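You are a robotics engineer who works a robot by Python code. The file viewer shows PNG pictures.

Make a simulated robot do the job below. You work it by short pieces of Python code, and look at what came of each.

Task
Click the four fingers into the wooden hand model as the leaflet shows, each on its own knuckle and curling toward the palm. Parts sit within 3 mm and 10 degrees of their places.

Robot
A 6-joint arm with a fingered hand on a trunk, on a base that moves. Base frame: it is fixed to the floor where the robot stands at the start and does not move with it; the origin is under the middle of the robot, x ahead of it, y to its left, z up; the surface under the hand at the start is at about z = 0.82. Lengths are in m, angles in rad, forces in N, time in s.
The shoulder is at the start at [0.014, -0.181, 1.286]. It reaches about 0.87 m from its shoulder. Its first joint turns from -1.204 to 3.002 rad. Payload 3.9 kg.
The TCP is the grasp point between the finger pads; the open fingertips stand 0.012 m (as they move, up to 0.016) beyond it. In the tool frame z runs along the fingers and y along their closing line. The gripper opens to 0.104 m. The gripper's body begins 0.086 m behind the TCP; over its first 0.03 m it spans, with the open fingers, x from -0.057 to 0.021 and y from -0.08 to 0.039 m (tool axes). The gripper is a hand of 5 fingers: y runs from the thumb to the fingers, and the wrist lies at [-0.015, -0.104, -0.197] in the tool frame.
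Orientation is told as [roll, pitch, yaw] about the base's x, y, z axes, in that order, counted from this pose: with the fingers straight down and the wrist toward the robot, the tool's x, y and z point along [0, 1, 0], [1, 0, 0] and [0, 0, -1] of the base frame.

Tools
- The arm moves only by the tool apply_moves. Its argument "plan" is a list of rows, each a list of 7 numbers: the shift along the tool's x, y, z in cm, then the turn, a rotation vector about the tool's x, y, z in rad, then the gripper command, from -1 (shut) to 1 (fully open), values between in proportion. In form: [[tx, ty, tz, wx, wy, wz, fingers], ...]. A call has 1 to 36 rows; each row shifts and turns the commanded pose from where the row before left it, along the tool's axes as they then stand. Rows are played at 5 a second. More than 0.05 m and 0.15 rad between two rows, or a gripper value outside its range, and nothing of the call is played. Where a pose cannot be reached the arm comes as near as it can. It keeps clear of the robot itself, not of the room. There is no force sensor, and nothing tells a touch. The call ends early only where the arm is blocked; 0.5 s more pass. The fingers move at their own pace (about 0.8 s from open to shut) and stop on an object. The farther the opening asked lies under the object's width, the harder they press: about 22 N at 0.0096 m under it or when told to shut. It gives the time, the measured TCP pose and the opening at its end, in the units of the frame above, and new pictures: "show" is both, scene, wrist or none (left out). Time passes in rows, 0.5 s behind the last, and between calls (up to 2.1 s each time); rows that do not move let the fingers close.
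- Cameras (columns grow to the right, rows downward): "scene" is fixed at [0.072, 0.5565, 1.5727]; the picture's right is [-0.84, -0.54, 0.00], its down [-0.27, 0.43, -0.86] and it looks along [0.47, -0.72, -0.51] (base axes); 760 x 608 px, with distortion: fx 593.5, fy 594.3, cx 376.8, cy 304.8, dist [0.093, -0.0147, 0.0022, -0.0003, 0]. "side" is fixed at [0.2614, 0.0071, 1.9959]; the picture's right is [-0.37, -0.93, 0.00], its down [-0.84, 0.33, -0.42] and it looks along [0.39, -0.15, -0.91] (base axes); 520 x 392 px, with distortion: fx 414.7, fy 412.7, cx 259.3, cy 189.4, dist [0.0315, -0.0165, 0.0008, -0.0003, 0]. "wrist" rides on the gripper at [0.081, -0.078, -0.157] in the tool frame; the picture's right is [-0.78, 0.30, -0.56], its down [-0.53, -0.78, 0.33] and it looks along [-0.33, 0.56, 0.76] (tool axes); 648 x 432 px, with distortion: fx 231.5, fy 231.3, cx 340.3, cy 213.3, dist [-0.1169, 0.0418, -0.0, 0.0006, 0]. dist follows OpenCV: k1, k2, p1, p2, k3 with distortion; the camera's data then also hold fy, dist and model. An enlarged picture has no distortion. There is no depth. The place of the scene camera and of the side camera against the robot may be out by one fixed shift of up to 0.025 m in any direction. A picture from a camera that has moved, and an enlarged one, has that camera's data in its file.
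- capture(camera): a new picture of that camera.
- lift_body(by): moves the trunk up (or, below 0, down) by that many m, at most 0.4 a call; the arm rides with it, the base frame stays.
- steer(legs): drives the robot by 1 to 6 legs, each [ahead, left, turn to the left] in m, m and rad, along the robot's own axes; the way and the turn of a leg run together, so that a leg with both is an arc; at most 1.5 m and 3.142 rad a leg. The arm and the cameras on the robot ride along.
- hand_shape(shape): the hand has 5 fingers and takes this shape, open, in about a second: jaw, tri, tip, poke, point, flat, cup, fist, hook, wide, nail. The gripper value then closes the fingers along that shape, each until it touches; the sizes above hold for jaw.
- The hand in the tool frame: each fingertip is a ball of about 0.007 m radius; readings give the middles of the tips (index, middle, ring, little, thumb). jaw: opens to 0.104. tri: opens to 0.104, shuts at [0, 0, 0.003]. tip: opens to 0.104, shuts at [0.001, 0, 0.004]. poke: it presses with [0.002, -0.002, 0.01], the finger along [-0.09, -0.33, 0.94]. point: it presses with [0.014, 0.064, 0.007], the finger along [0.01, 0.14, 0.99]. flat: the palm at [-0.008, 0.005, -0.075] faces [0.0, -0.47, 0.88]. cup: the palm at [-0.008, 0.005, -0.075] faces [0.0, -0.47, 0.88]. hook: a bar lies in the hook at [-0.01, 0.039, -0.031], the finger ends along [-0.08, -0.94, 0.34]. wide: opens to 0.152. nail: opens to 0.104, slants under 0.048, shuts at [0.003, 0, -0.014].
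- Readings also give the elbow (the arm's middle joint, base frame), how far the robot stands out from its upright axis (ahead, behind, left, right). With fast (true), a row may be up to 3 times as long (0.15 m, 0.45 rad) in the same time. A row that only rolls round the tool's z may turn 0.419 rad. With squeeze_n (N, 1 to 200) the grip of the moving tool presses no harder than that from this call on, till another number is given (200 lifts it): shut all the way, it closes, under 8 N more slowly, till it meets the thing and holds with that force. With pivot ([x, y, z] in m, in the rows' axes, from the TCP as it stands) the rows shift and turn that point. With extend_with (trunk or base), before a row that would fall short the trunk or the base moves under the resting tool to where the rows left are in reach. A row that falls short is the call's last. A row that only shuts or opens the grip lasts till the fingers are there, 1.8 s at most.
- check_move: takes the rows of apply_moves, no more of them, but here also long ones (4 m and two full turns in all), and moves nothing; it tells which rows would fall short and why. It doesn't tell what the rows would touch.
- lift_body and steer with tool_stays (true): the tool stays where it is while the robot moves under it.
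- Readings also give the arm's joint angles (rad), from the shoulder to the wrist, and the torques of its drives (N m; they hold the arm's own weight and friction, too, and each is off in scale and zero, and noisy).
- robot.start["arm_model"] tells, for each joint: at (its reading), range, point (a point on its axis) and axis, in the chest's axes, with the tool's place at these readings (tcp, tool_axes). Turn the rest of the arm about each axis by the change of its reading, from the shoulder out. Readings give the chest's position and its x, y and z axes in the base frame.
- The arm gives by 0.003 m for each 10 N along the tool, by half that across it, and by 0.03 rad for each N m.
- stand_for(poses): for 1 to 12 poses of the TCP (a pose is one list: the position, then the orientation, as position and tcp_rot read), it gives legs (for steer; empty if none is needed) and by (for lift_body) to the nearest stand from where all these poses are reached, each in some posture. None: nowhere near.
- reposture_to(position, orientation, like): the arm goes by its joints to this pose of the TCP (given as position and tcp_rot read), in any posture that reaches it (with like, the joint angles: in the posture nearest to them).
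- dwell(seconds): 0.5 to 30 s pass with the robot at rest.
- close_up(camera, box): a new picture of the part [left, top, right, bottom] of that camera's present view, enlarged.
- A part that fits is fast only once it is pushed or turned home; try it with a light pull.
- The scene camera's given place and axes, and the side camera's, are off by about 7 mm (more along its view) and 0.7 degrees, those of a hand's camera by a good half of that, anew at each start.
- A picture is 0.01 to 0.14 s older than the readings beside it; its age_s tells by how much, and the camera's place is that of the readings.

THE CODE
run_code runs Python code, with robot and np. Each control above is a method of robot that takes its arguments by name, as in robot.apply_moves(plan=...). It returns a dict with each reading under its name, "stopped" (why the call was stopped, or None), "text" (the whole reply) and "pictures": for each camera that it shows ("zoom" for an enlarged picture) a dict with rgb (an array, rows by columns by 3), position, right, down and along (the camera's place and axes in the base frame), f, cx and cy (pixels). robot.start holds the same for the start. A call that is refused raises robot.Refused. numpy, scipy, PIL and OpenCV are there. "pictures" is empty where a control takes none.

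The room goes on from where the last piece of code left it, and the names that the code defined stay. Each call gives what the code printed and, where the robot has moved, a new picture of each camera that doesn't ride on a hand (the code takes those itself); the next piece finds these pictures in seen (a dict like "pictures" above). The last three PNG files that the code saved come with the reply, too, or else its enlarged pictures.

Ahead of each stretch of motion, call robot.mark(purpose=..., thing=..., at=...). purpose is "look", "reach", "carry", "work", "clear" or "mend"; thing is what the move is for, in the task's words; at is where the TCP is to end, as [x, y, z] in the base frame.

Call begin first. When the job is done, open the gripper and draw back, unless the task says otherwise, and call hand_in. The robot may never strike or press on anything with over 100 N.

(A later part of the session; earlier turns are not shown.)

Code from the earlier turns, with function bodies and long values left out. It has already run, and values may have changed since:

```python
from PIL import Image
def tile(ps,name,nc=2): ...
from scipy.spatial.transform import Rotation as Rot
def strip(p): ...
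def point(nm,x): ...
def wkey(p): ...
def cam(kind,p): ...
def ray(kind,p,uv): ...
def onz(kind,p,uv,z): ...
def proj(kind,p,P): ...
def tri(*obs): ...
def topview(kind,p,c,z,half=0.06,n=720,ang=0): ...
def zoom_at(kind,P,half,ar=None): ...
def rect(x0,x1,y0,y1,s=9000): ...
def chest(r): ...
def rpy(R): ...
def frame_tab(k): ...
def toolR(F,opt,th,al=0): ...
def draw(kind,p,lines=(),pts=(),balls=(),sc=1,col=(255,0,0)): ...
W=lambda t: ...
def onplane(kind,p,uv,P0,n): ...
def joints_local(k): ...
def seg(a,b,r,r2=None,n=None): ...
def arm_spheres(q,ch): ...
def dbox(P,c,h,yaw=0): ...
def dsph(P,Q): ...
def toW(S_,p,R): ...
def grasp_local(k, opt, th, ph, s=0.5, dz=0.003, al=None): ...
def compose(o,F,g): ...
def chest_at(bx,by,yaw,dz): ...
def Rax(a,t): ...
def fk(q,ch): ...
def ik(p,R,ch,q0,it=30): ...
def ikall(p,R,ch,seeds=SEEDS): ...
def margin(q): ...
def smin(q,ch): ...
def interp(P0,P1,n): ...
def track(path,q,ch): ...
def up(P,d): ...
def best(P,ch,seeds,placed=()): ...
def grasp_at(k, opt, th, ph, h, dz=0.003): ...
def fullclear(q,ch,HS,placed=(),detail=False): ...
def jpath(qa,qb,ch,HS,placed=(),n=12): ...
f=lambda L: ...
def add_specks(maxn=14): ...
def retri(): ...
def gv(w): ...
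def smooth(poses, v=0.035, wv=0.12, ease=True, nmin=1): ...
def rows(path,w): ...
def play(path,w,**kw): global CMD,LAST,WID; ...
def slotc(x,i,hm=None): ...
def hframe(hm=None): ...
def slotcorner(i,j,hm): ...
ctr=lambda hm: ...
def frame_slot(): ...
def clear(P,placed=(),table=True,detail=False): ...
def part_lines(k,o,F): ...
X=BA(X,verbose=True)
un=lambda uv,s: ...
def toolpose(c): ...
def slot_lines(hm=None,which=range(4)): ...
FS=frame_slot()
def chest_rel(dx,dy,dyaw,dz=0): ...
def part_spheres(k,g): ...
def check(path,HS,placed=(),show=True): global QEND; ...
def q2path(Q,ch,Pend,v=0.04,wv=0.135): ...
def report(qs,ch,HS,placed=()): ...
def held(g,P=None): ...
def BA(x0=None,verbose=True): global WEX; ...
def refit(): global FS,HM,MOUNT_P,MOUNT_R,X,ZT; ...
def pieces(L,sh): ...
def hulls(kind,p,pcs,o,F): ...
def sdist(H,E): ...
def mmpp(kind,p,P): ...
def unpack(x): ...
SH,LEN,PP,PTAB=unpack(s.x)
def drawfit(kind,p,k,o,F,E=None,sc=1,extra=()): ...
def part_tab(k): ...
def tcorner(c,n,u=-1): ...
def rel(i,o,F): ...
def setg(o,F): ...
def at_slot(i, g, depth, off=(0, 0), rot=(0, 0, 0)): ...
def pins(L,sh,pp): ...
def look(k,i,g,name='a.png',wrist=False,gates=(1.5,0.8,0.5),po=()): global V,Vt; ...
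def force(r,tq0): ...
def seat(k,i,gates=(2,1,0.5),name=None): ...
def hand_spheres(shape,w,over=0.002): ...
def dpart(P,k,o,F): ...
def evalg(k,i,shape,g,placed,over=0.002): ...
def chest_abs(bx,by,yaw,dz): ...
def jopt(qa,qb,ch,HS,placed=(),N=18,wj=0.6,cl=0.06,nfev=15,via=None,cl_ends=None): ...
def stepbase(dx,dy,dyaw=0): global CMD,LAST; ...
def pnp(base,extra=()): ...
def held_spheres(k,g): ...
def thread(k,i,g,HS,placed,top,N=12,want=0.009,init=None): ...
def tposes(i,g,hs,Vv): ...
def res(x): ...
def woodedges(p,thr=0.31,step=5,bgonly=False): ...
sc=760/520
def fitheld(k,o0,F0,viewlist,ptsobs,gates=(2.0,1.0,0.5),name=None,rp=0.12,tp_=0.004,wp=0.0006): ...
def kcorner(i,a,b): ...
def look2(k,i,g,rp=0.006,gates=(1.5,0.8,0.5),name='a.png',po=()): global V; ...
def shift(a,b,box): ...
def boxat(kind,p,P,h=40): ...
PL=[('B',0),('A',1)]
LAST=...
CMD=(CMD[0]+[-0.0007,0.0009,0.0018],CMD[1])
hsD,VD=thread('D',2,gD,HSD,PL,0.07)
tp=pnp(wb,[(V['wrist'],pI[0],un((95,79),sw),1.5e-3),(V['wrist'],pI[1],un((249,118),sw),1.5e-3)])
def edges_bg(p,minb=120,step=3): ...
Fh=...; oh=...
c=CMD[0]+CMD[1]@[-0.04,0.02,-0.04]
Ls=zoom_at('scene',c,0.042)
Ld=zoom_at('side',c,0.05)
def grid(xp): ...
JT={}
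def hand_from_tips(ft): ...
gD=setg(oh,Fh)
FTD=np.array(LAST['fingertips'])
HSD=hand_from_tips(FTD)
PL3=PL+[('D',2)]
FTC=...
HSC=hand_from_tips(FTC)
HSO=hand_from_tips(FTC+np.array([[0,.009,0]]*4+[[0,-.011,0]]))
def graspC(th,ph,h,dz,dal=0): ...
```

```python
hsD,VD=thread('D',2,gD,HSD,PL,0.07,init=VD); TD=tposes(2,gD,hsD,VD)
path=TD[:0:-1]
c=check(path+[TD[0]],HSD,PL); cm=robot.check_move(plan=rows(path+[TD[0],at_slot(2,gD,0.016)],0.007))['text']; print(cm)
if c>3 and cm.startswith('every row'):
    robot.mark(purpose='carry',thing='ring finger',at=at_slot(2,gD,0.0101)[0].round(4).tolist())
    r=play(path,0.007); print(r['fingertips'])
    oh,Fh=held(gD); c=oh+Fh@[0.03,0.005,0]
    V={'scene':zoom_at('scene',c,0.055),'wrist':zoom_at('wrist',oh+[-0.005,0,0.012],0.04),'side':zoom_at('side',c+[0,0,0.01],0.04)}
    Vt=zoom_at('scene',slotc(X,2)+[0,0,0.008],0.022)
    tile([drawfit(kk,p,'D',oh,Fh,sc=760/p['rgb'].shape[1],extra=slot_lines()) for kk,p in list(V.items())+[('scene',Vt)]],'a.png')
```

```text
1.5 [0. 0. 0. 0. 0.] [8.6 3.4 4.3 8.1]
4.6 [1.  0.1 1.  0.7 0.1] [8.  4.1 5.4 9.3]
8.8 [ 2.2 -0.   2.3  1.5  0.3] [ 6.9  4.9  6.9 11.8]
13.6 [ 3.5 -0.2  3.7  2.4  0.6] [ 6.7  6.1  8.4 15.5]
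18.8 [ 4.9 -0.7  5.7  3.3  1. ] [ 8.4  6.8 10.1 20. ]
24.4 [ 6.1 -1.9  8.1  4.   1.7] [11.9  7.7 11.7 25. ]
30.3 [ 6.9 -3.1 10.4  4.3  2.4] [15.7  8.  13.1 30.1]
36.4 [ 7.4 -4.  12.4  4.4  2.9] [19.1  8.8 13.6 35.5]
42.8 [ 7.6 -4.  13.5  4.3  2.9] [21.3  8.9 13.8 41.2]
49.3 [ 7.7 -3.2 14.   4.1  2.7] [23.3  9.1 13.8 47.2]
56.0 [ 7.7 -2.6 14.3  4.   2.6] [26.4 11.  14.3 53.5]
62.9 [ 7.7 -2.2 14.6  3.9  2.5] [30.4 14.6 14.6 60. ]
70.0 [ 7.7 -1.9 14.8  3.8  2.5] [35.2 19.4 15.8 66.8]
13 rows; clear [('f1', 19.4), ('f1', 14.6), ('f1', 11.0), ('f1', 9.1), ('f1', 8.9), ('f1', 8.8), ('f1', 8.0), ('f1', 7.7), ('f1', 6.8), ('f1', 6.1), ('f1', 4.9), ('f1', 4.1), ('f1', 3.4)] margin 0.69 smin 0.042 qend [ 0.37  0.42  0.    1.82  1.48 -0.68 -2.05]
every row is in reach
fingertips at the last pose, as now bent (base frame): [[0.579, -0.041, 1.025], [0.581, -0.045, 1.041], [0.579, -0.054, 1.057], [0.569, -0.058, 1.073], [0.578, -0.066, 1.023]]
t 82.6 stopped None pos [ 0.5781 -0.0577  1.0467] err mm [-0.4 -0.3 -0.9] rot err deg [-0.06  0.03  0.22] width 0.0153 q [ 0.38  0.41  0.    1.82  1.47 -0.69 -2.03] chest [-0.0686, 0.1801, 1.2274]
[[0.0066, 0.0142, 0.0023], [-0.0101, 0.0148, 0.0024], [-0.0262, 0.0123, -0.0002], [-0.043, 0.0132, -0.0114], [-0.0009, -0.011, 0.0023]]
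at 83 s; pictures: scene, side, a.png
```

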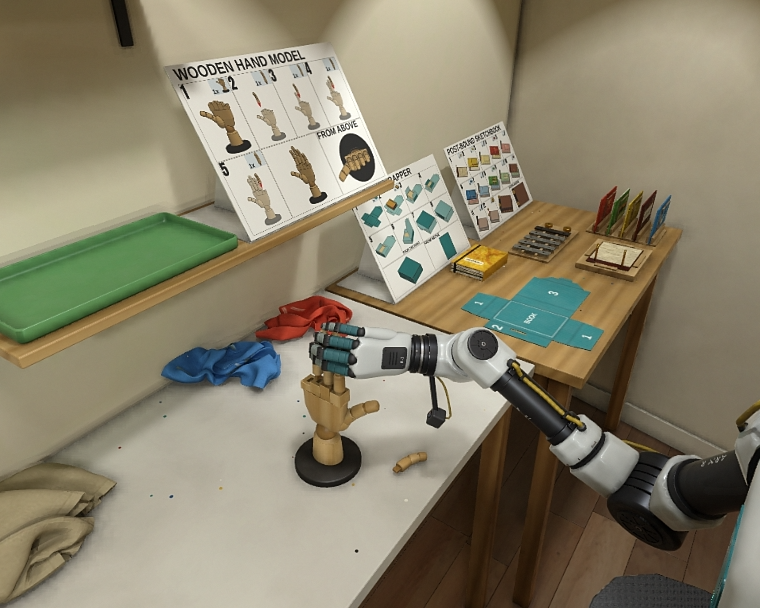

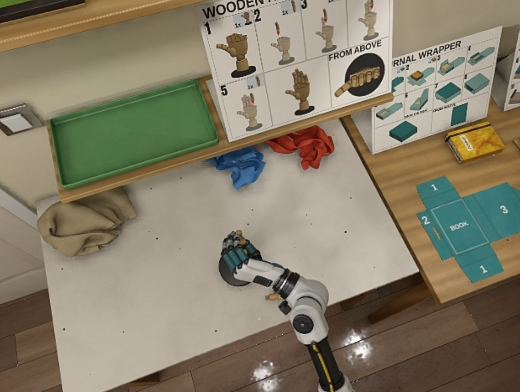

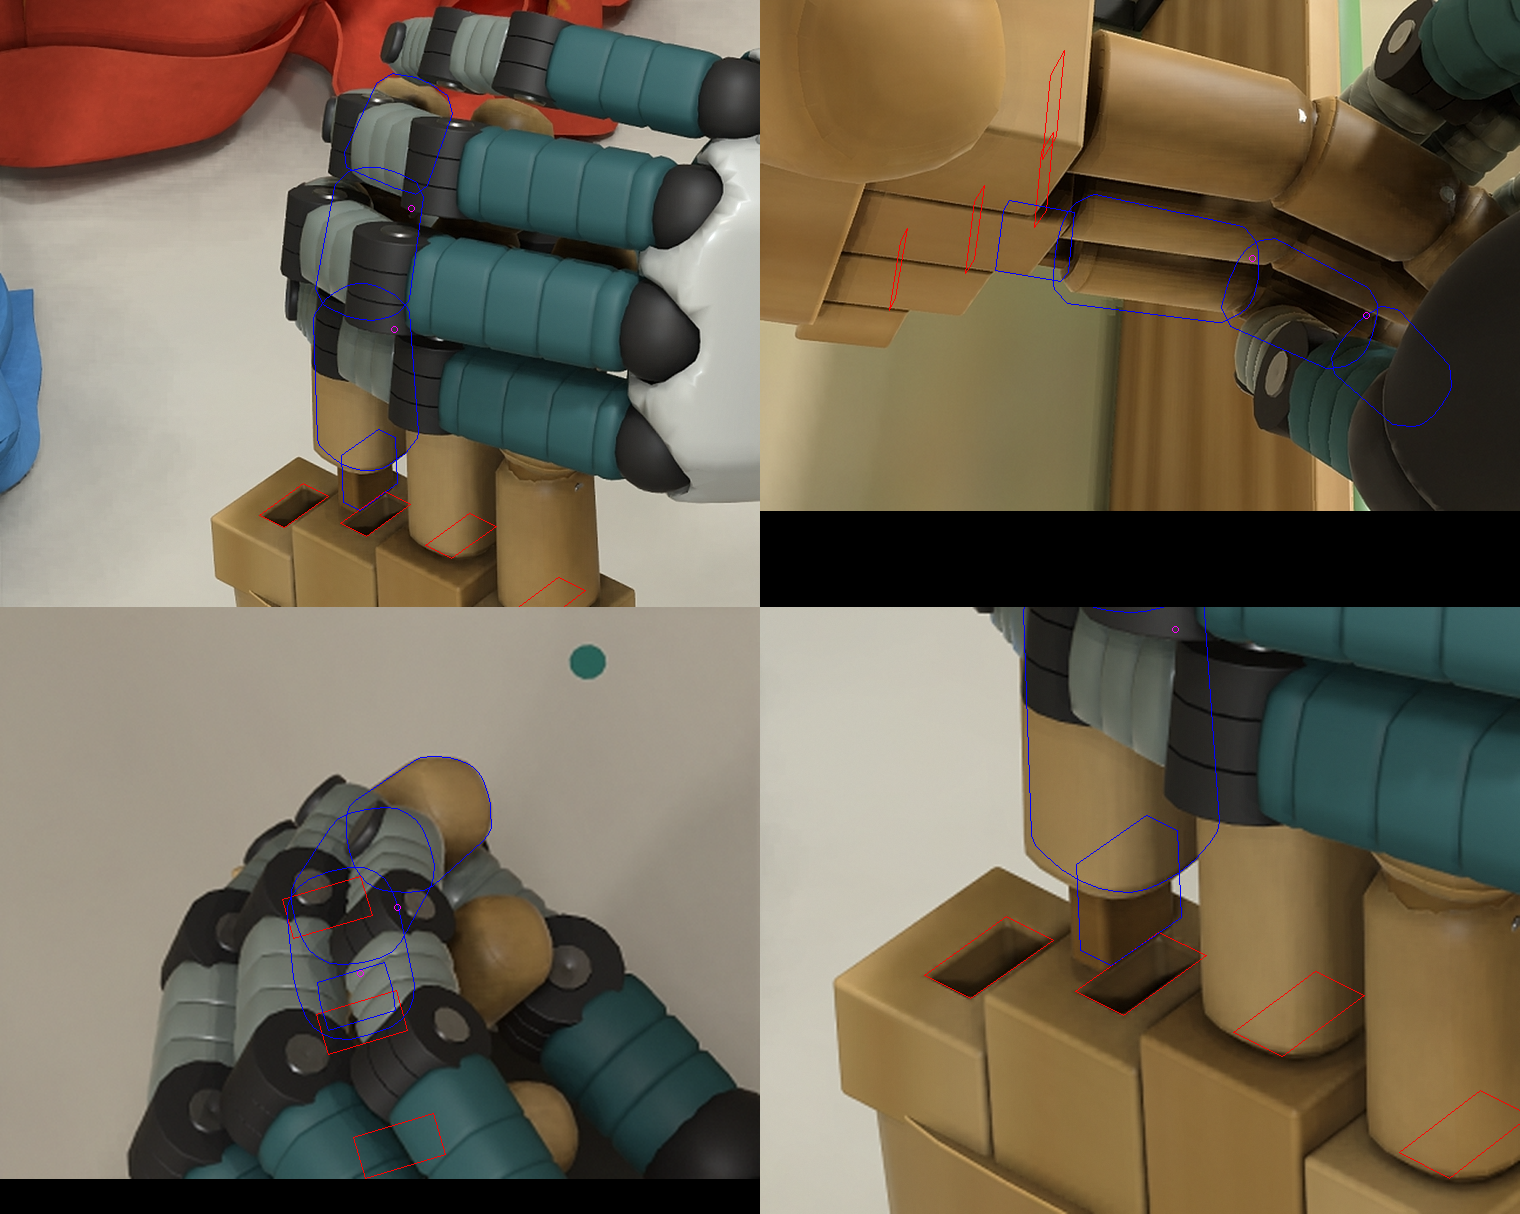

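```python
po=[('scene',Vt,(-1,-1),(343,357),0.25),('scene',Vt,(-1,1),(313,340),0.25),('scene',Vt,(1,-1),(414,308),0.25)]
oh0,Fh0=held(gD); rel(2,oh0,Fh0)
for rp in (0.006,0.02):
    oh,Fh=fitheld('D',oh0,Fh0,[('scene',Vt,None),('scene',V['scene'],None),('side',V['side'],edges_bg(V['side']))],po,gates=(1.5,0.8,0.5),rp=rp,name='a.png'); rel(2,oh,Fh)
Image.fromarray(Vt['rgb']).save('b.png')
```

```text
tenon end (row,back,up) mm [0.97 0.07 4.57] shoulder [ 1.1  -0.11 15.21] rot deg (row,back,up) [1.   0.69 0.11]
fit dx [ 0.83  0.34 -0.62] rot [ 0.3  -0.33 -0.1 ] wrist off [-0. -0. -0.] sd [0.28 0.33 0.29] [0.26 0.22 0.35] n [59, 46, 38]
tenon end (row,back,up) mm [1.83 0.53 3.95] shoulder [ 1.9   0.29 14.6 ] rot deg (row,back,up) [1.32 0.38 0.02]
fit dx [ 0.81  0.38 -0.58] rot [ 0.35 -0.27 -0.36] wrist off [ 0.  0. -0.] sd [0.32 0.38 0.32] [0.31 0.32 0.96] n [60, 46, 38]
tenon end (row,back,up) mm [1.8  0.58 3.98] shoulder [ 1.88  0.32 14.63] rot deg (row,back,up) [ 1.37  0.44 -0.24]
at 83 s; pictures: a.png, b.png
```

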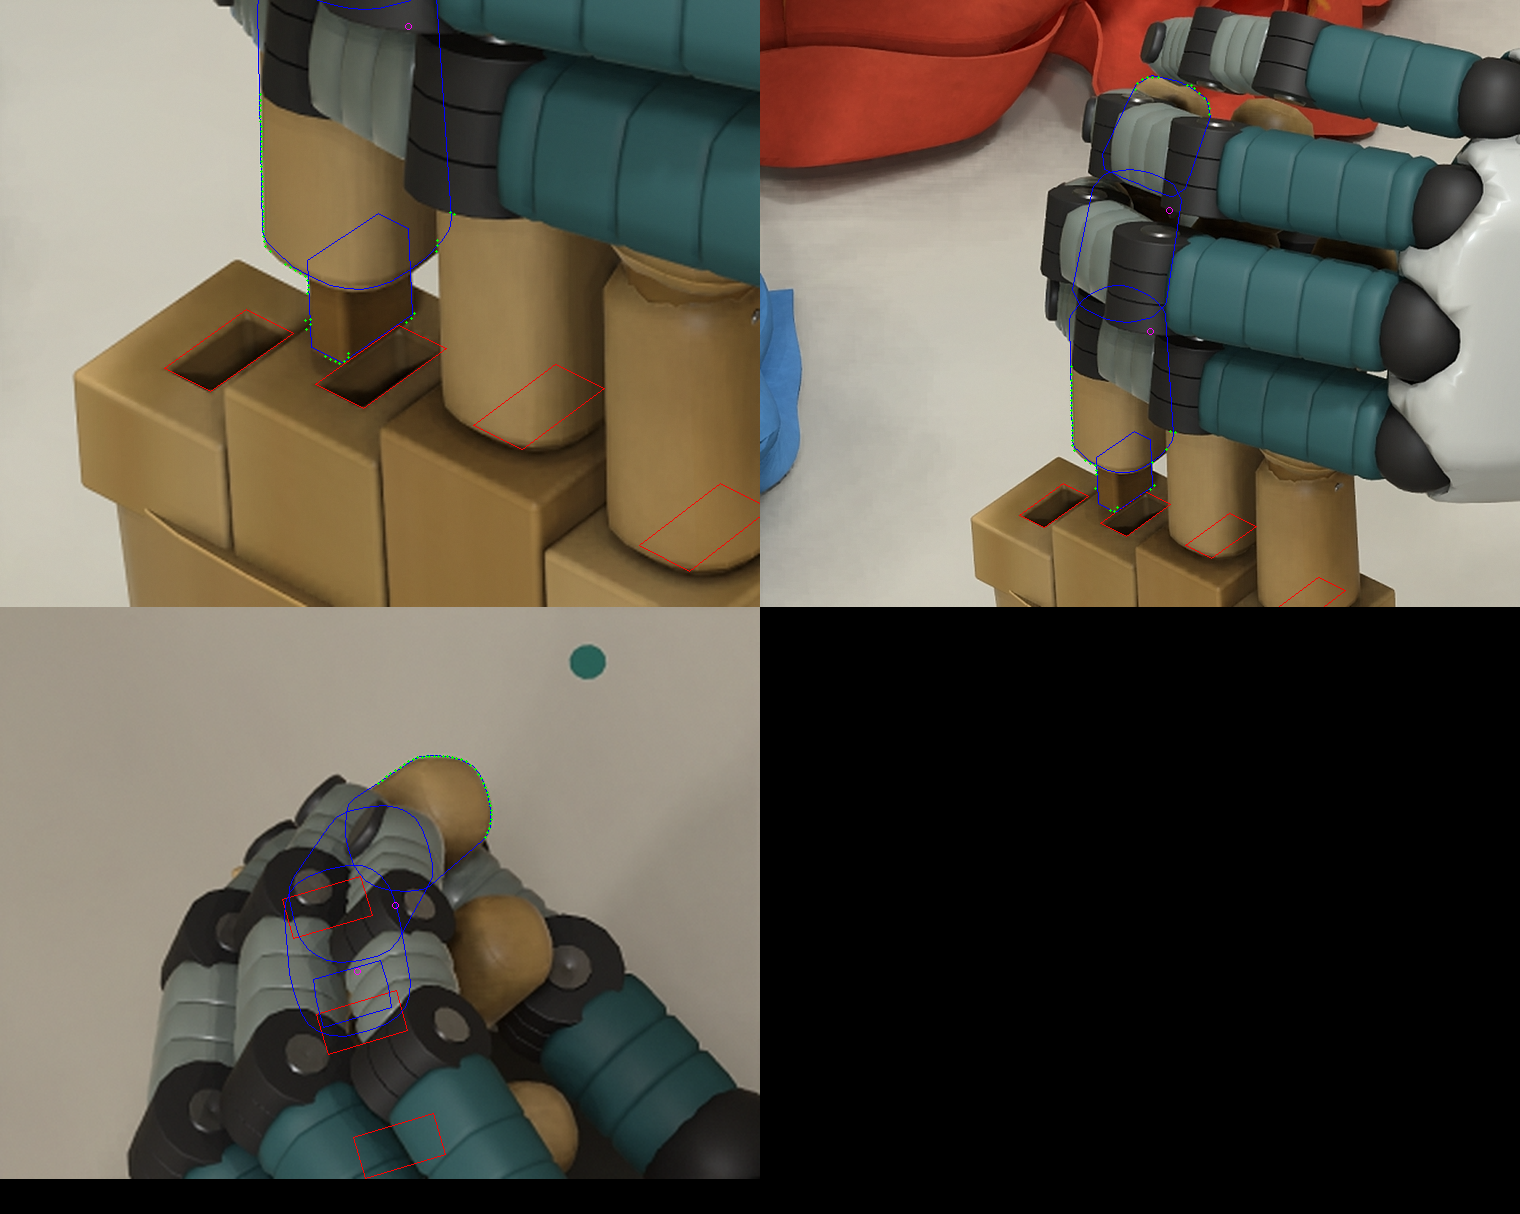

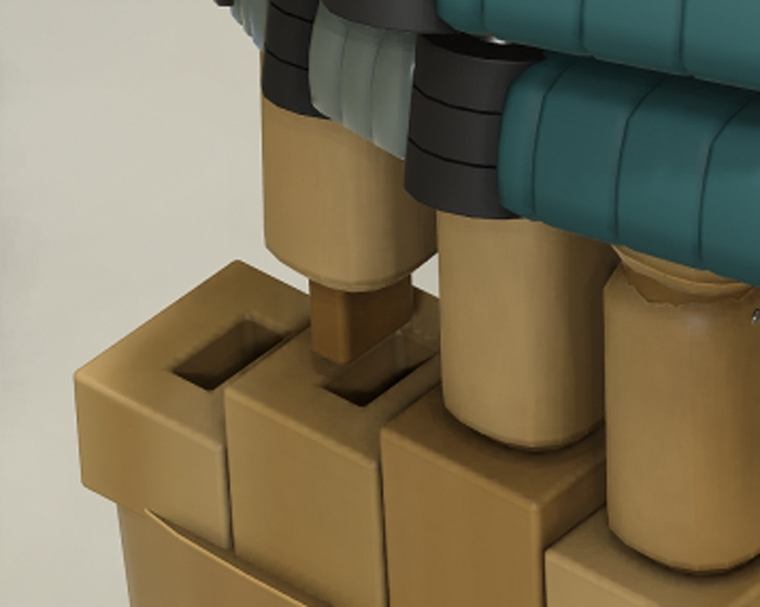

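```python
oh,Fh=fitheld('D',oh0,Fh0,[('scene',Vt,None),('scene',V['scene'],None),('side',V['side'],edges_bg(V['side']))],po,gates=(1.5,0.8,0.5),rp=0.008); rel(2,oh,Fh)
gD=setg(oh,Fh)
HS=hand_from_tips(LAST['fingertips'])
path=[at_slot(2,gD,-0.0025,(0.0005,0.0001),(0.5,0.1,0)),at_slot(2,gD,-0.001)]
check(path+[at_slot(2,gD,d) for d in (0.003,0.0101,0.012)],HS,PL)
robot.mark(purpose='carry',thing='ring finger',at=at_slot(2,gD,0.0101)[0].tolist())
r=play(path,0.007)
Vt=zoom_at('scene',slotc(X,2)+[0,0,0.005],0.026)
oh0,Fh0=held(gD)
tile([drawfit('scene',Vt,'D',oh0,Fh0,extra=slot_lines()),Vt],'a.png')
```

```text
fit dx [ 0.82  0.36 -0.6 ] rot [ 0.32 -0.33 -0.13] wrist off [ 0. -0. -0.] sd [0.29 0.34 0.3 ] [0.28 0.23 0.46] n [60, 46, 38]
tenon end (row,back,up) mm [1.82 0.56 3.97] shoulder [ 1.89  0.31 14.61] rot deg (row,back,up) [ 1.35  0.39 -0.01]
5 rows; clear [('f1', 3.5), ('f1', 3.2), ('f1', 2.7), ('f1', 1.1), ('f1', 0.2)] margin 0.69 smin 0.047 qend [ 0.36  0.42  0.    1.8   1.51 -0.69 -2.1 ]
t 83.2 stopped None pos [ 0.5756 -0.0563  1.044 ] err mm [-0.8  0.2 -0.7] rot err deg [0.05 0.1  0.13] width 0.0153 q [ 0.37  0.41  0.    1.83  1.46 -0.7  -2.04] chest [-0.0687, 0.1801, 1.2274]
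at 83 s; pictures: scene, side, a.png
```

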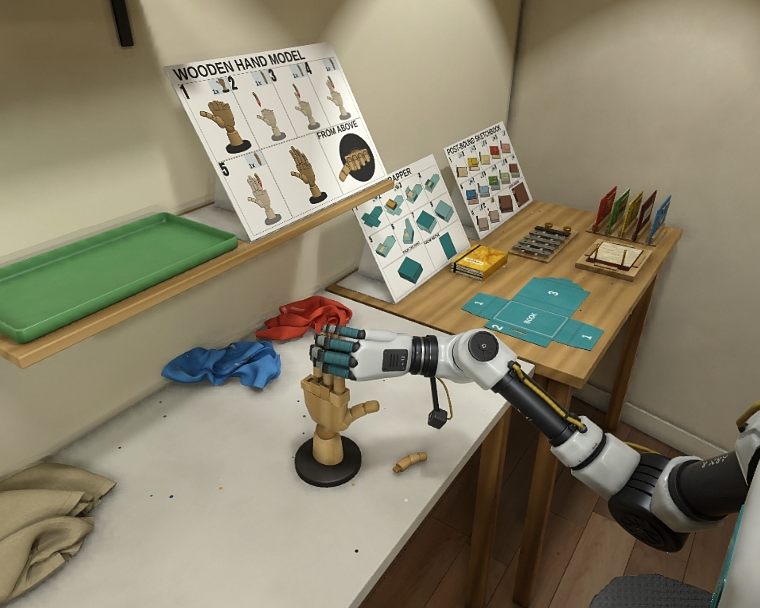

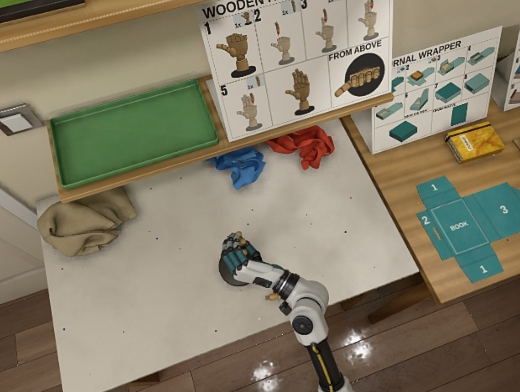

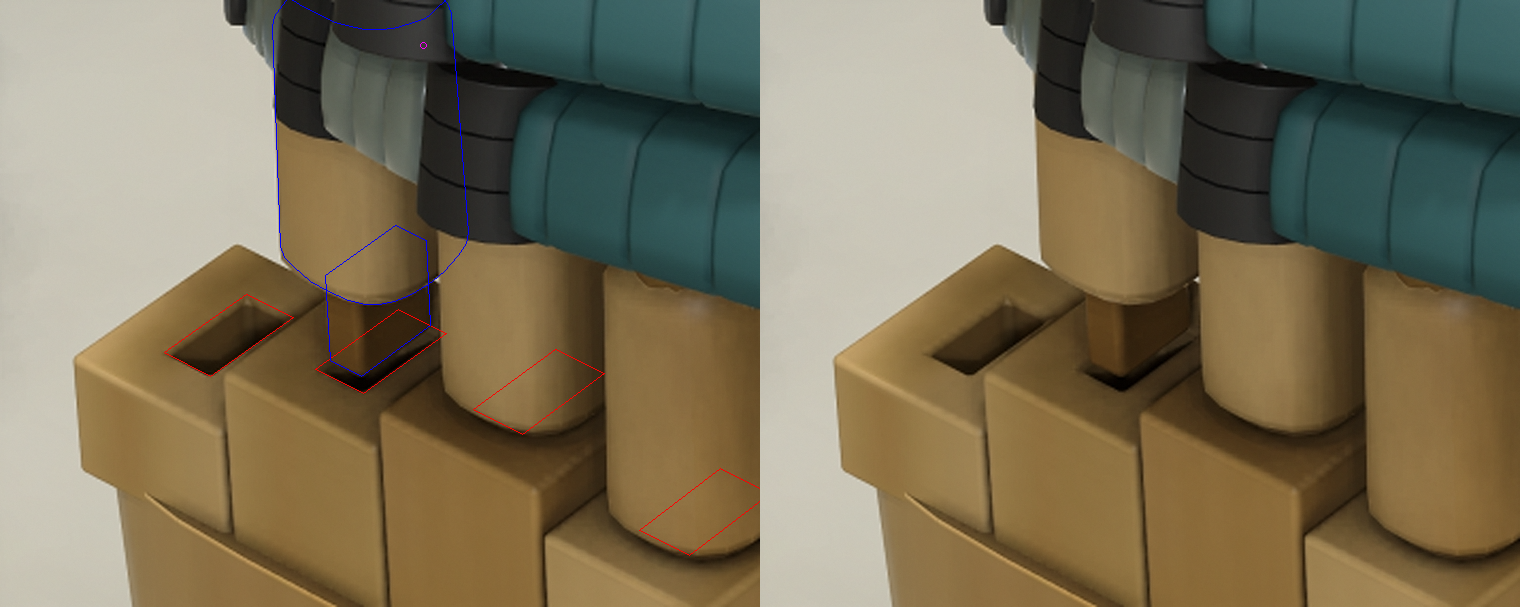

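```python
HS=hand_from_tips(LAST['fingertips'])
for d in (-0.001,0.005,0.0101):
    P=at_slot(2,gD,d); W_=toW(HS,*P)
    for kk,ii in PL:
        dd=dpart(W_,kk,slotc(X,ii),FS); j=np.argsort(dd)[:3]
        print(d,kk,[(round(dd[a]*1000,1),HS[a].round(4).tolist()) for a in j])
Vw=zoom_at('wrist',slotc(X,2)+[0,0,0.03],0.05)
Vs=zoom_at('side',slotc(X,2)+[0,0,0.045],0.045)
tile([Vw,Vs],'a.png')
```

```text
-0.001 B [(np.float64(8.3), [0.002, -0.0256, -0.029, 0.0097]), (np.float64(8.7), [0.0025, -0.0274, -0.0345, 0.01]), (np.float64(9.3), [0.0015, -0.0238, -0.0235, 0.0093])]
-0.001 A [(np.float64(3.2), [-0.0001, -0.0154, -0.0058, 0.0078]), (np.float64(3.6), [0.0002, -0.0176, -0.0099, 0.0082]), (np.float64(3.7), [0.0071, 0.017, -0.0021, 0.007])]
0.005 B [(np.float64(10.6), [0.002, -0.0256, -0.029, 0.0097]), (np.float64(10.9), [0.0092, 0.0271, -0.0251, 0.0078]), (np.float64(11.1), [0.0015, -0.0238, -0.0235, 0.0093])]
0.005 A [(np.float64(2.3), [0.0075, 0.0197, -0.0064, 0.0073]), (np.float64(2.5), [0.0071, 0.017, -0.0021, 0.007]), (np.float64(3.8), [0.008, 0.0225, -0.0108, 0.0075])]
0.0101 B [(np.float64(9.5), [0.0092, 0.0271, -0.0251, 0.0078]), (np.float64(9.6), [0.0096, 0.0286, -0.0298, 0.0079]), (np.float64(10.1), [0.0102, 0.0299, -0.0394, 0.0082])]
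0.0101 A [(np.float64(1.1), [0.0075, 0.0197, -0.0064, 0.0073]), (np.float64(1.2), [-0.043, 0.0132, -0.0114, 0.0062]), (np.float64(1.2), [0.0071, 0.017, -0.0021, 0.007])]
at 83 s; pictures: a.png
```

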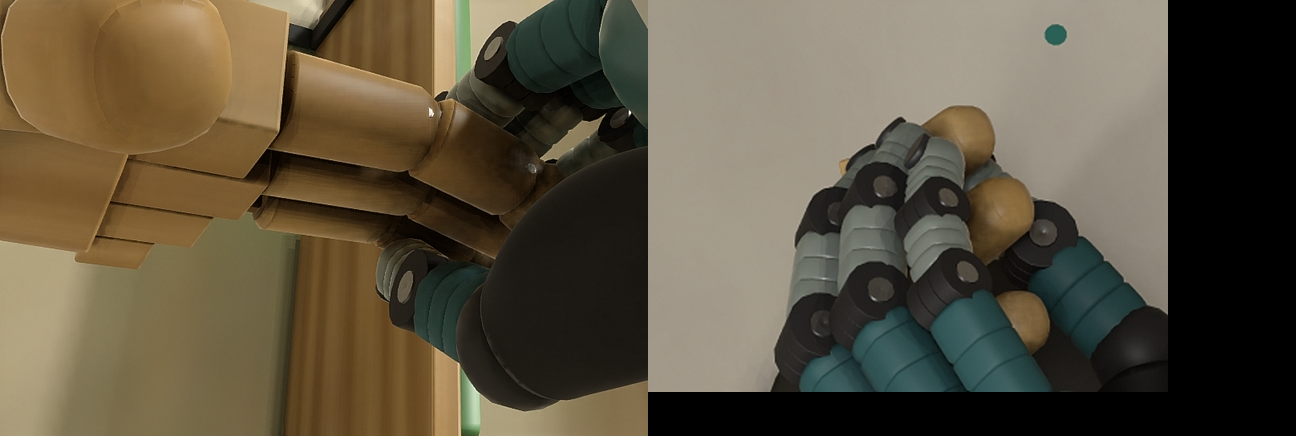

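```python
tq0=np.array(LAST['joint torques']); Vt0=Vt
robot.mark(purpose='work',thing='ring finger',at=at_slot(2,gD,0.0101)[0].tolist())
r=play([at_slot(2,gD,d) for d in (0.0005,0.003,0.0055)],0.007)
print(force(r,tq0))
Vt=zoom_at('scene',slotc(X,2)+[0,0,0.005],0.026)
oh0,Fh0=held(gD)
print('model shift',shift(Vt0,Vt,(60,330,260,520)),'middle',shift(Vt0,Vt,(440,330,640,500)))
tile([drawfit('scene',Vt,'D',oh0,Fh0,extra=slot_lines()),Vt],'a.png')
```

```text
t 84.9 stopped None pos [ 0.575  -0.0554  1.0386] err mm [-1.4  1.1  0.4] rot err deg [-0.01  0.1   0.13] width 0.0154 q [ 0.36  0.4   0.    1.83  1.47 -0.7  -2.06] chest [-0.0685, 0.1799, 1.2274]
(array([ 2.0782, -0.2975, -0.9983]), array([ 0.88, -0.16,  0.92,  0.06, -0.12,  0.11]))
model shift (0, 0, 0.997) middle (0, 0, 0.995)
at 85 s; pictures: scene, side, a.png
```

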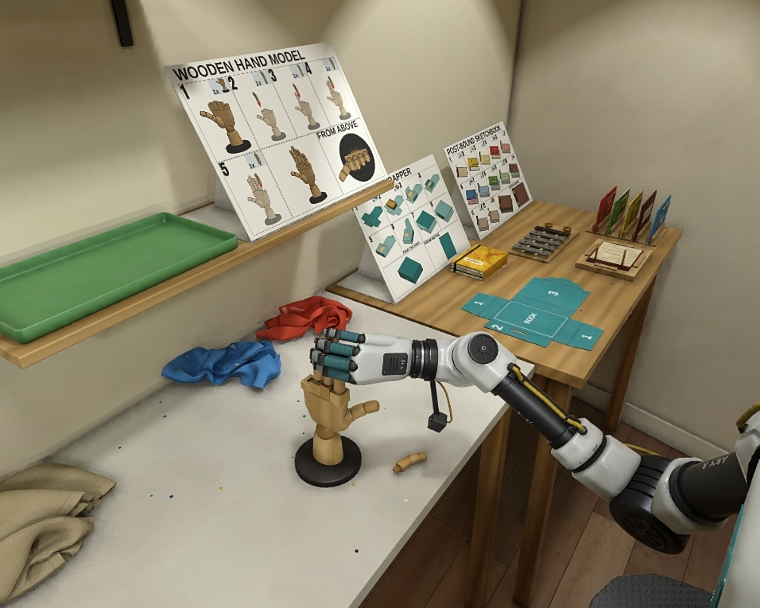

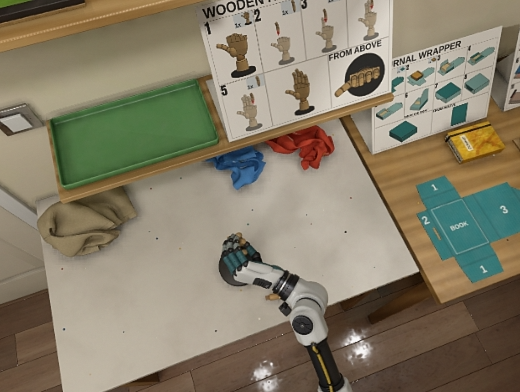

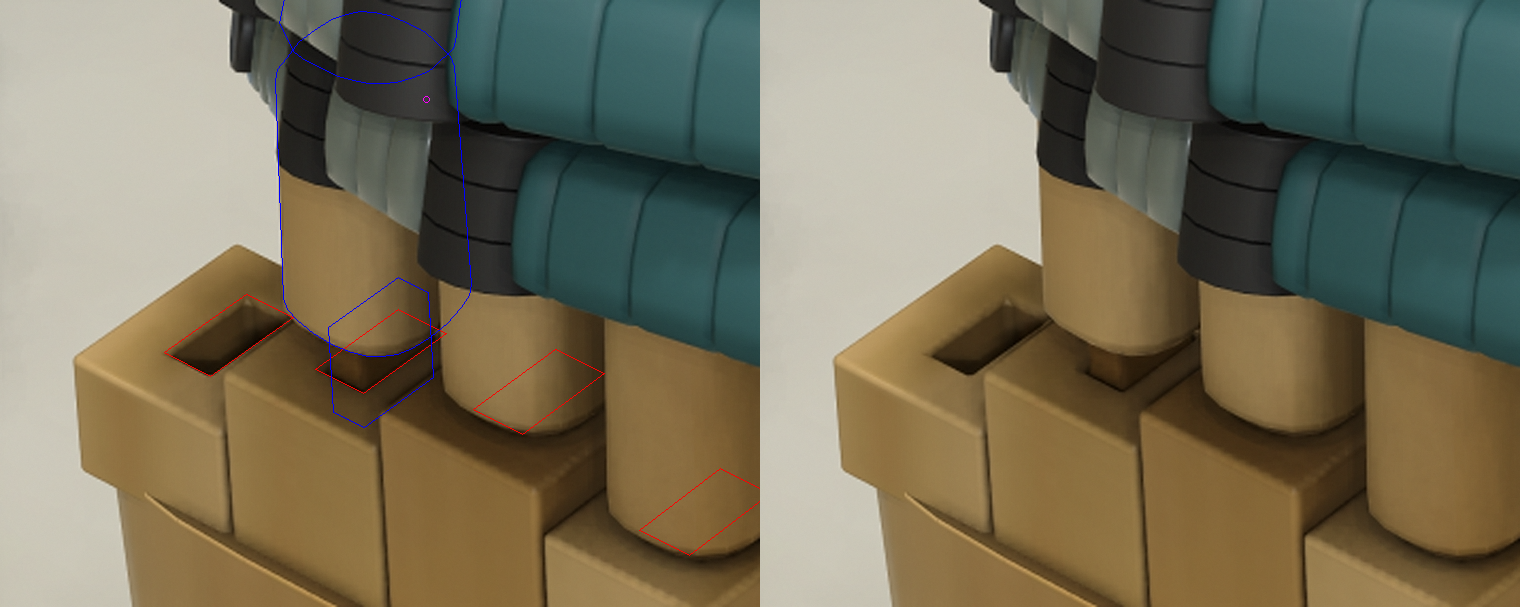

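```python
r=play([at_slot(2,gD,d) for d in (0.0085,0.0115,0.0145,0.017)],0.007)
print(force(r,tq0))
Vt1=zoom_at('scene',slotc(X,2)+[0,0,0.005],0.026)
print('model shift',shift(Vt0,Vt1,(60,330,260,520)),'middle',shift(Vt0,Vt1,(440,350,640,500)))
tile([drawfit('scene',Vt1,'D',slotc(X,2),FS,extra=slot_lines()),Vt1],'a.png')
```

```text
t 86.1 stopped None pos [ 0.5764 -0.0565  1.0313] err mm [0.  0.  4.6] rot err deg [ 0.22 -0.33 -0.02] width 0.0153 q [ 0.36  0.4   0.    1.81  1.5  -0.69 -2.1 ] chest [-0.0688, 0.1802, 1.2281]
(array([ 1.0124, -2.8334,  6.8462]), array([-3.68, -0.93, -2.32, -0.02, -1.6 ,  0.24]))
model shift (0, 0, 0.991) middle (0, 1, 0.953)
at 86 s; pictures: scene, side, a.png
```

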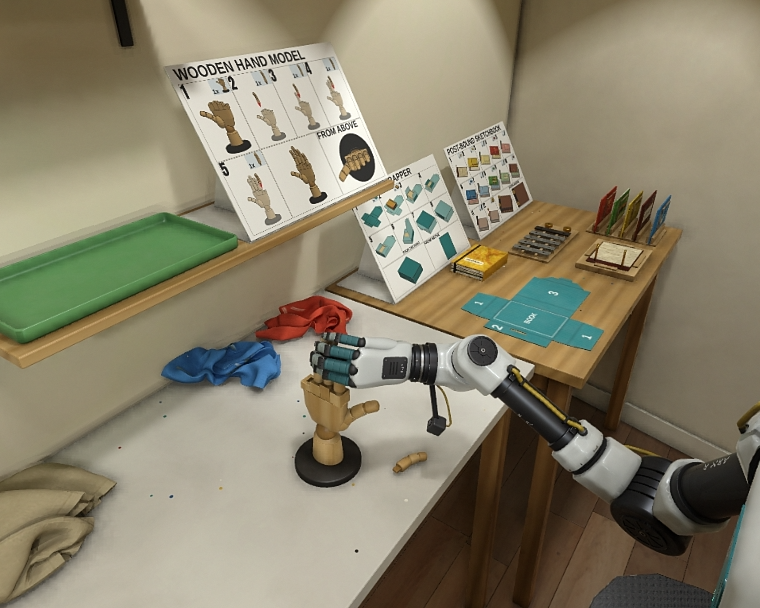

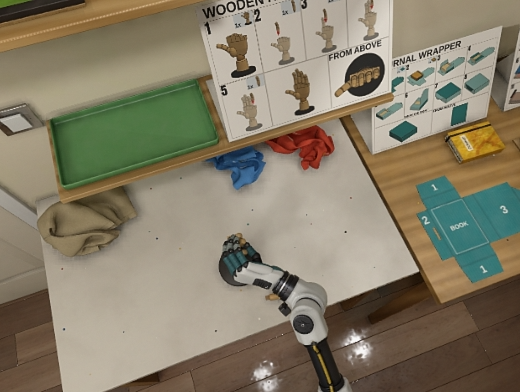

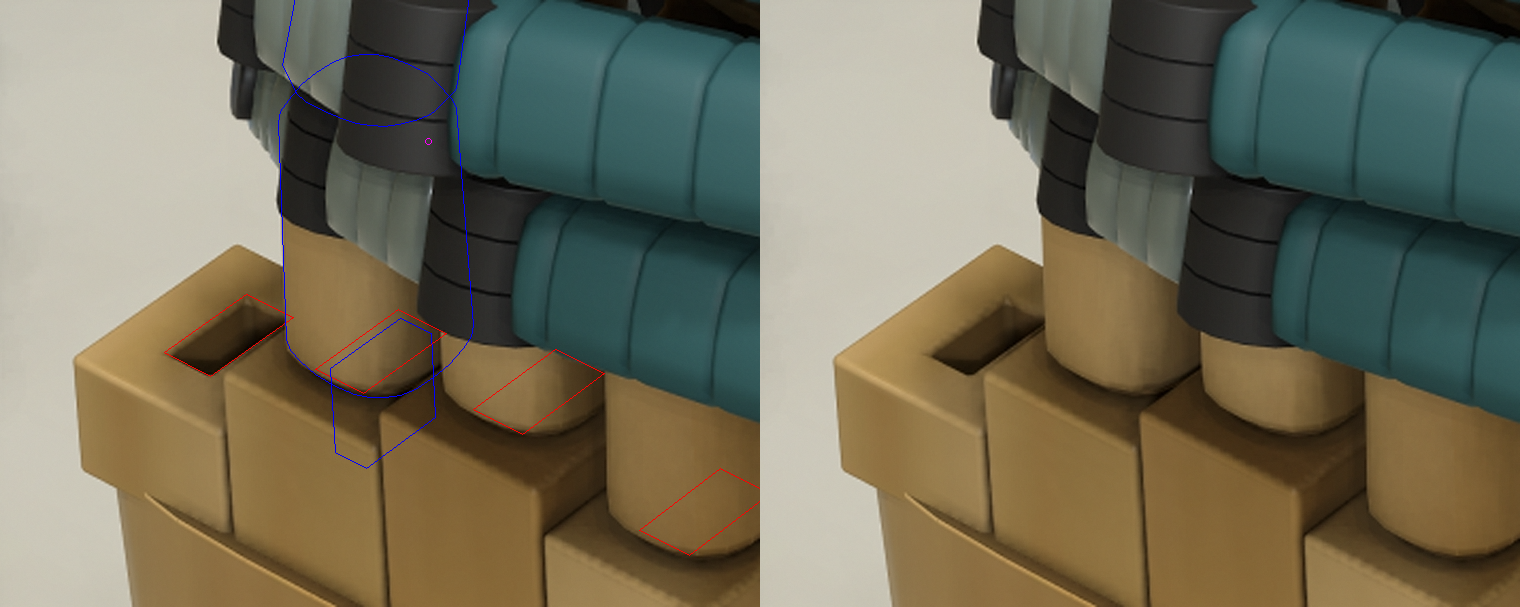

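```python
r=play([at_slot(2,gD,d) for d in (0.012,0.009,0.0072)],0.007)
print(force(r,tq0))
Vt2=zoom_at('scene',slotc(X,2)+[0,0,0.005],0.026)
print('model shift',shift(Vt0,Vt2,(60,330,260,520)),'finger',shift(Vt1,Vt2,(290,330,420,410)),'gripper',shift(Vt1,Vt2,(430,200,640,330)))
tile([Vt1,Vt2],'a.png')
```

```text
t 87.2 stopped None pos [ 0.5763 -0.057   1.0335] err mm [-0.1 -0.5 -3. ] rot err deg [-0.01  0.27  0.19] width 0.0153 q [ 0.36  0.4   0.    1.82  1.47 -0.7  -2.06] chest [-0.0678, 0.1807, 1.2284]
(array([ 4.5052,  0.6281, -8.2589]), array([ 4.33,  0.06,  4.25,  0.45,  0.97, -0.05]))
model shift (0, 0, 0.994) finger (0, 0, 0.998) gripper (-2, -26, 0.975)
at 87 s; pictures: scene, side, a.png
```

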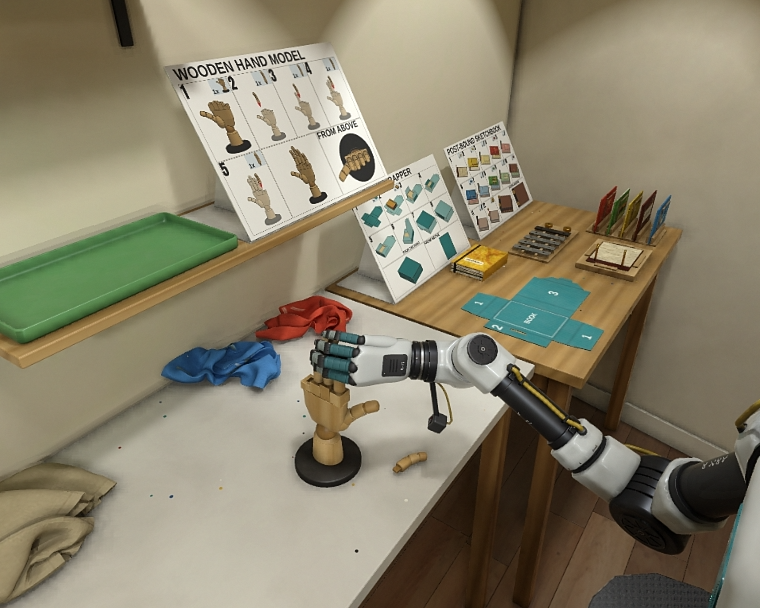

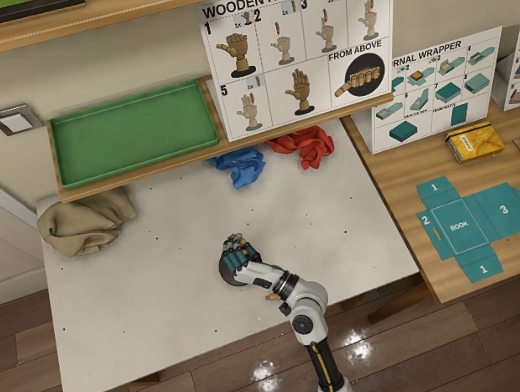

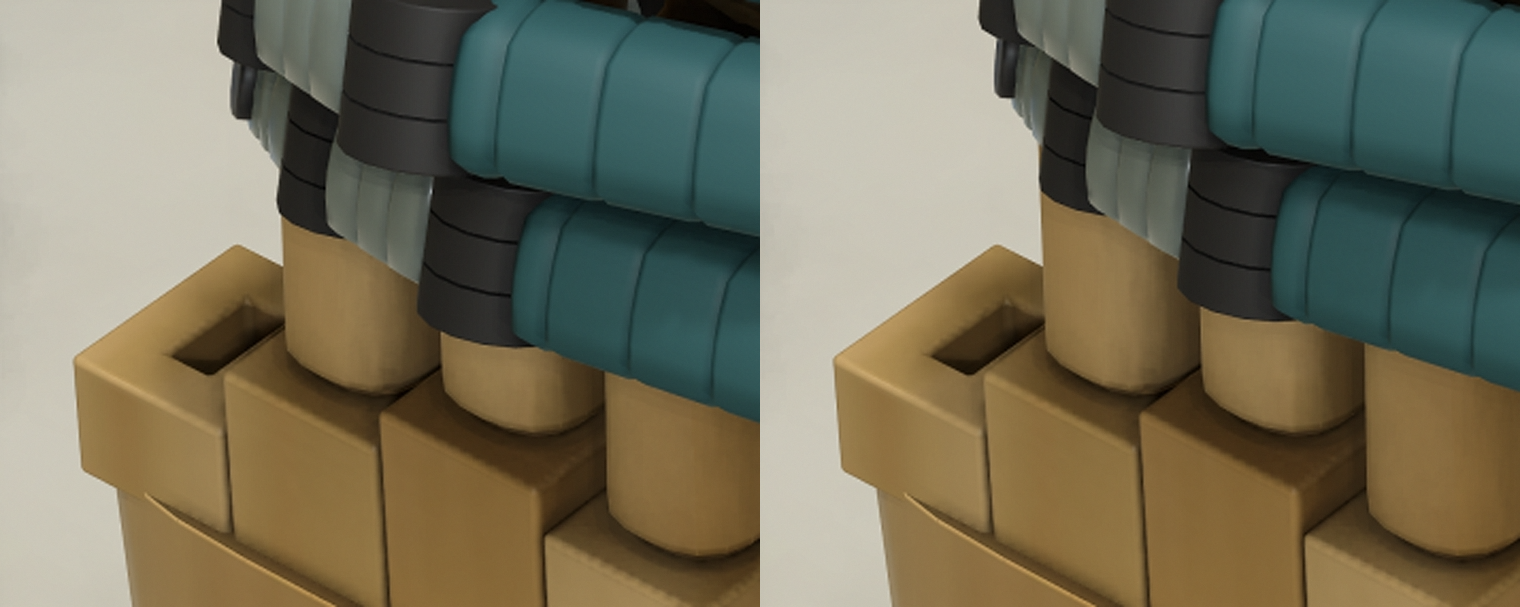

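```python
PL3=[('B',0),('A',1),('D',2)]
oC,FC=PTAB['C']; c=oC+FC@[0.025,0.005,0]
ps=zoom_at('scene',c,0.04); pd=zoom_at('side',c,0.045)
tile([drawfit('scene',ps,'C',oC,FC),drawfit('side',pd,'C',oC,FC,sc=sc)],'a.png')
HSc=hand_from_tips(LAST['fingertips']); print(np.round(LAST['fingertips'],4))
HSo=hand_spheres('jaw',0.032)
for h in (0.021,0.023,0.026,0.029,0.032):
  for th in (4,8,12):
    for ph in (0,3):
        g=graspC(np.radians(th),np.radians(ph),h,0.0005)
        out=[]
        for d in (-0.001,0.005,0.012):
            dd=clear(toW(HSc,*at_slot(3,g,d)),PL3,detail=True); k=min(dd,key=dd.get); out.append((k,round(float(dd[k])*1000,1)))
        P=compose(oC,FC,g); dd=clear(toW(HSo,*P),PL3,detail=True)
        print(h,th,ph,out,'table',round(dd['table']*1000,1),'thumb',round(dd['thumb']*1000,1),'stand',round(dd['stand']*1000,1))
print(gD[0],np.round(gD[1],3))
```

```text
[[ 0.0053  0.0139  0.0031]
 [-0.0109  0.0149  0.0037]
 [-0.0271  0.0108  0.0008]
 [-0.043   0.0132 -0.0114]
 [ 0.0015 -0.011   0.0025]]
0.021 4 0 [('f2', 3.4), ('f2', 3.4), ('f2', 0.0)] table 1.8 thumb 48.3 stand 41.9
0.021 4 3 [('f2', 2.9), ('f2', 2.9), ('knuck', -0.1)] table 0.7 thumb 47.3 stand 41.0
0.021 8 0 [('f2', 3.2), ('f2', 3.2), ('knuck', 1.4)] table 1.1 thumb 53.4 stand 42.8
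0.021 8 3 [('f2', 3.0), ('f2', 3.0), ('knuck', 1.7)] table -0.0 thumb 52.8 stand 41.7
0.021 12 0 [('f2', 3.0), ('f2', 3.0), ('f0', 0.7)] table 0.0 thumb 58.8 stand 43.5
0.021 12 3 [('f2', 3.1), ('f2', 3.1), ('knuck', 2.0)] table -1.0 thumb 58.3 stand 42.5
0.023 4 0 [('f2', 3.4), ('f2', 3.2), ('f2', -0.3)] table 1.8 thumb 50.1 stand 43.8
0.023 4 3 [('f2', 3.0), ('f2', 3.0), ('knuck', 0.5)] table 0.7 thumb 49.1 stand 42.9
0.023 8 0 [('f2', 3.1), ('f2', 3.1), ('f2', 2.0)] table 1.0 thumb 55.3 stand 44.6
0.023 8 3 [('f2', 3.1), ('f2', 3.1), ('f2', 2.8)] table -0.1 thumb 54.7 stand 43.7
0.023 12 0 [('f2', 2.8), ('f0', 2.6), ('f0', 0.6)] table -0.1 thumb 60.9 stand 45.3
0.023 12 3 [('f2', 3.2), ('f2', 3.2), ('f0', 1.9)] table -1.1 thumb 60.4 stand 44.5
0.026 4 0 [('f2', 3.2), ('f2', 2.7), ('f2', 0.1)] table 1.7 thumb 52.7 stand 46.7
0.026 4 3 [('f2', 3.2), ('f2', 3.2), ('f2', 1.1)] table 0.6 thumb 51.7 stand 45.9
0.026 8 0 [('f2', 2.9), ('f2', 2.9), ('f2', 1.7)] table 0.9 thumb 58.1 stand 47.6
0.026 8 3 [('f2', 3.3), ('f2', 3.3), ('f2', 2.8)] table -0.2 thumb 57.5 stand 46.7
0.026 12 0 [('f2', 2.6), ('f0', 2.3), ('f0', 0.9)] table -0.2 thumb 63.9 stand 48.3
0.026 12 3 [('f2', 3.4), ('f2', 3.4), ('f0', 2.1)] table -1.2 thumb 63.6 stand 47.6
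0.029 4 0 [('f2', 3.2), ('f2', 2.5), ('f2', -1.1)] table 1.5 thumb 55.2 stand 49.9
0.029 4 3 [('f2', 3.3), ('f2', 3.3), ('f2', -0.1)] table 0.4 thumb 54.3 stand 49.1
0.029 8 0 [('f2', 3.0), ('f2', 2.7), ('f2', 0.9)] table 0.8 thumb 61.0 stand 50.8
0.029 8 3 [('f2', 3.4), ('f2', 3.4), ('f2', 2.0)] table -0.3 thumb 60.3 stand 50.0
0.029 12 0 [('f2', 2.8), ('f0', 2.2), ('f0', 0.6)] table -0.4 thumb 66.9 stand 51.4
0.029 12 3 [('f2', 3.6), ('f2', 3.2), ('f0', 1.8)] table -1.4 thumb 66.5 stand 50.8
0.032 4 0 [('f2', 3.8), ('f2', 2.4), ('f2', -1.1)] table 1.4 thumb 57.7 stand 53.1
0.032 4 3 [('f2', 3.5), ('f2', 3.3), ('f2', -0.2)] table 0.3 thumb 56.8 stand 52.4
0.032 8 0 [('f2', 3.8), ('f2', 2.3), ('f2', 0.8)] table 0.7 thumb 63.6 stand 53.9
0.032 8 3 [('f2', 3.8), ('f2', 3.2), ('f2', 1.9)] table -0.4 thumb 63.1 stand 53.4
0.032 12 0 [('f2', 3.6), ('f2', 2.0), ('f0', 0.5)] table -0.5 thumb 69.8 stand 54.6
0.032 12 3 [('f2', 3.9), ('f2', 2.9), ('f0', 1.7)] table -1.5 thumb 69.4 stand 54.0
[ 0.0425  0.0046 -0.0055] [[-0.939  0.328 -0.101]
 [-0.318 -0.942 -0.105]
 [-0.13  -0.067  0.989]]
at 87 s; pictures: a.png
```

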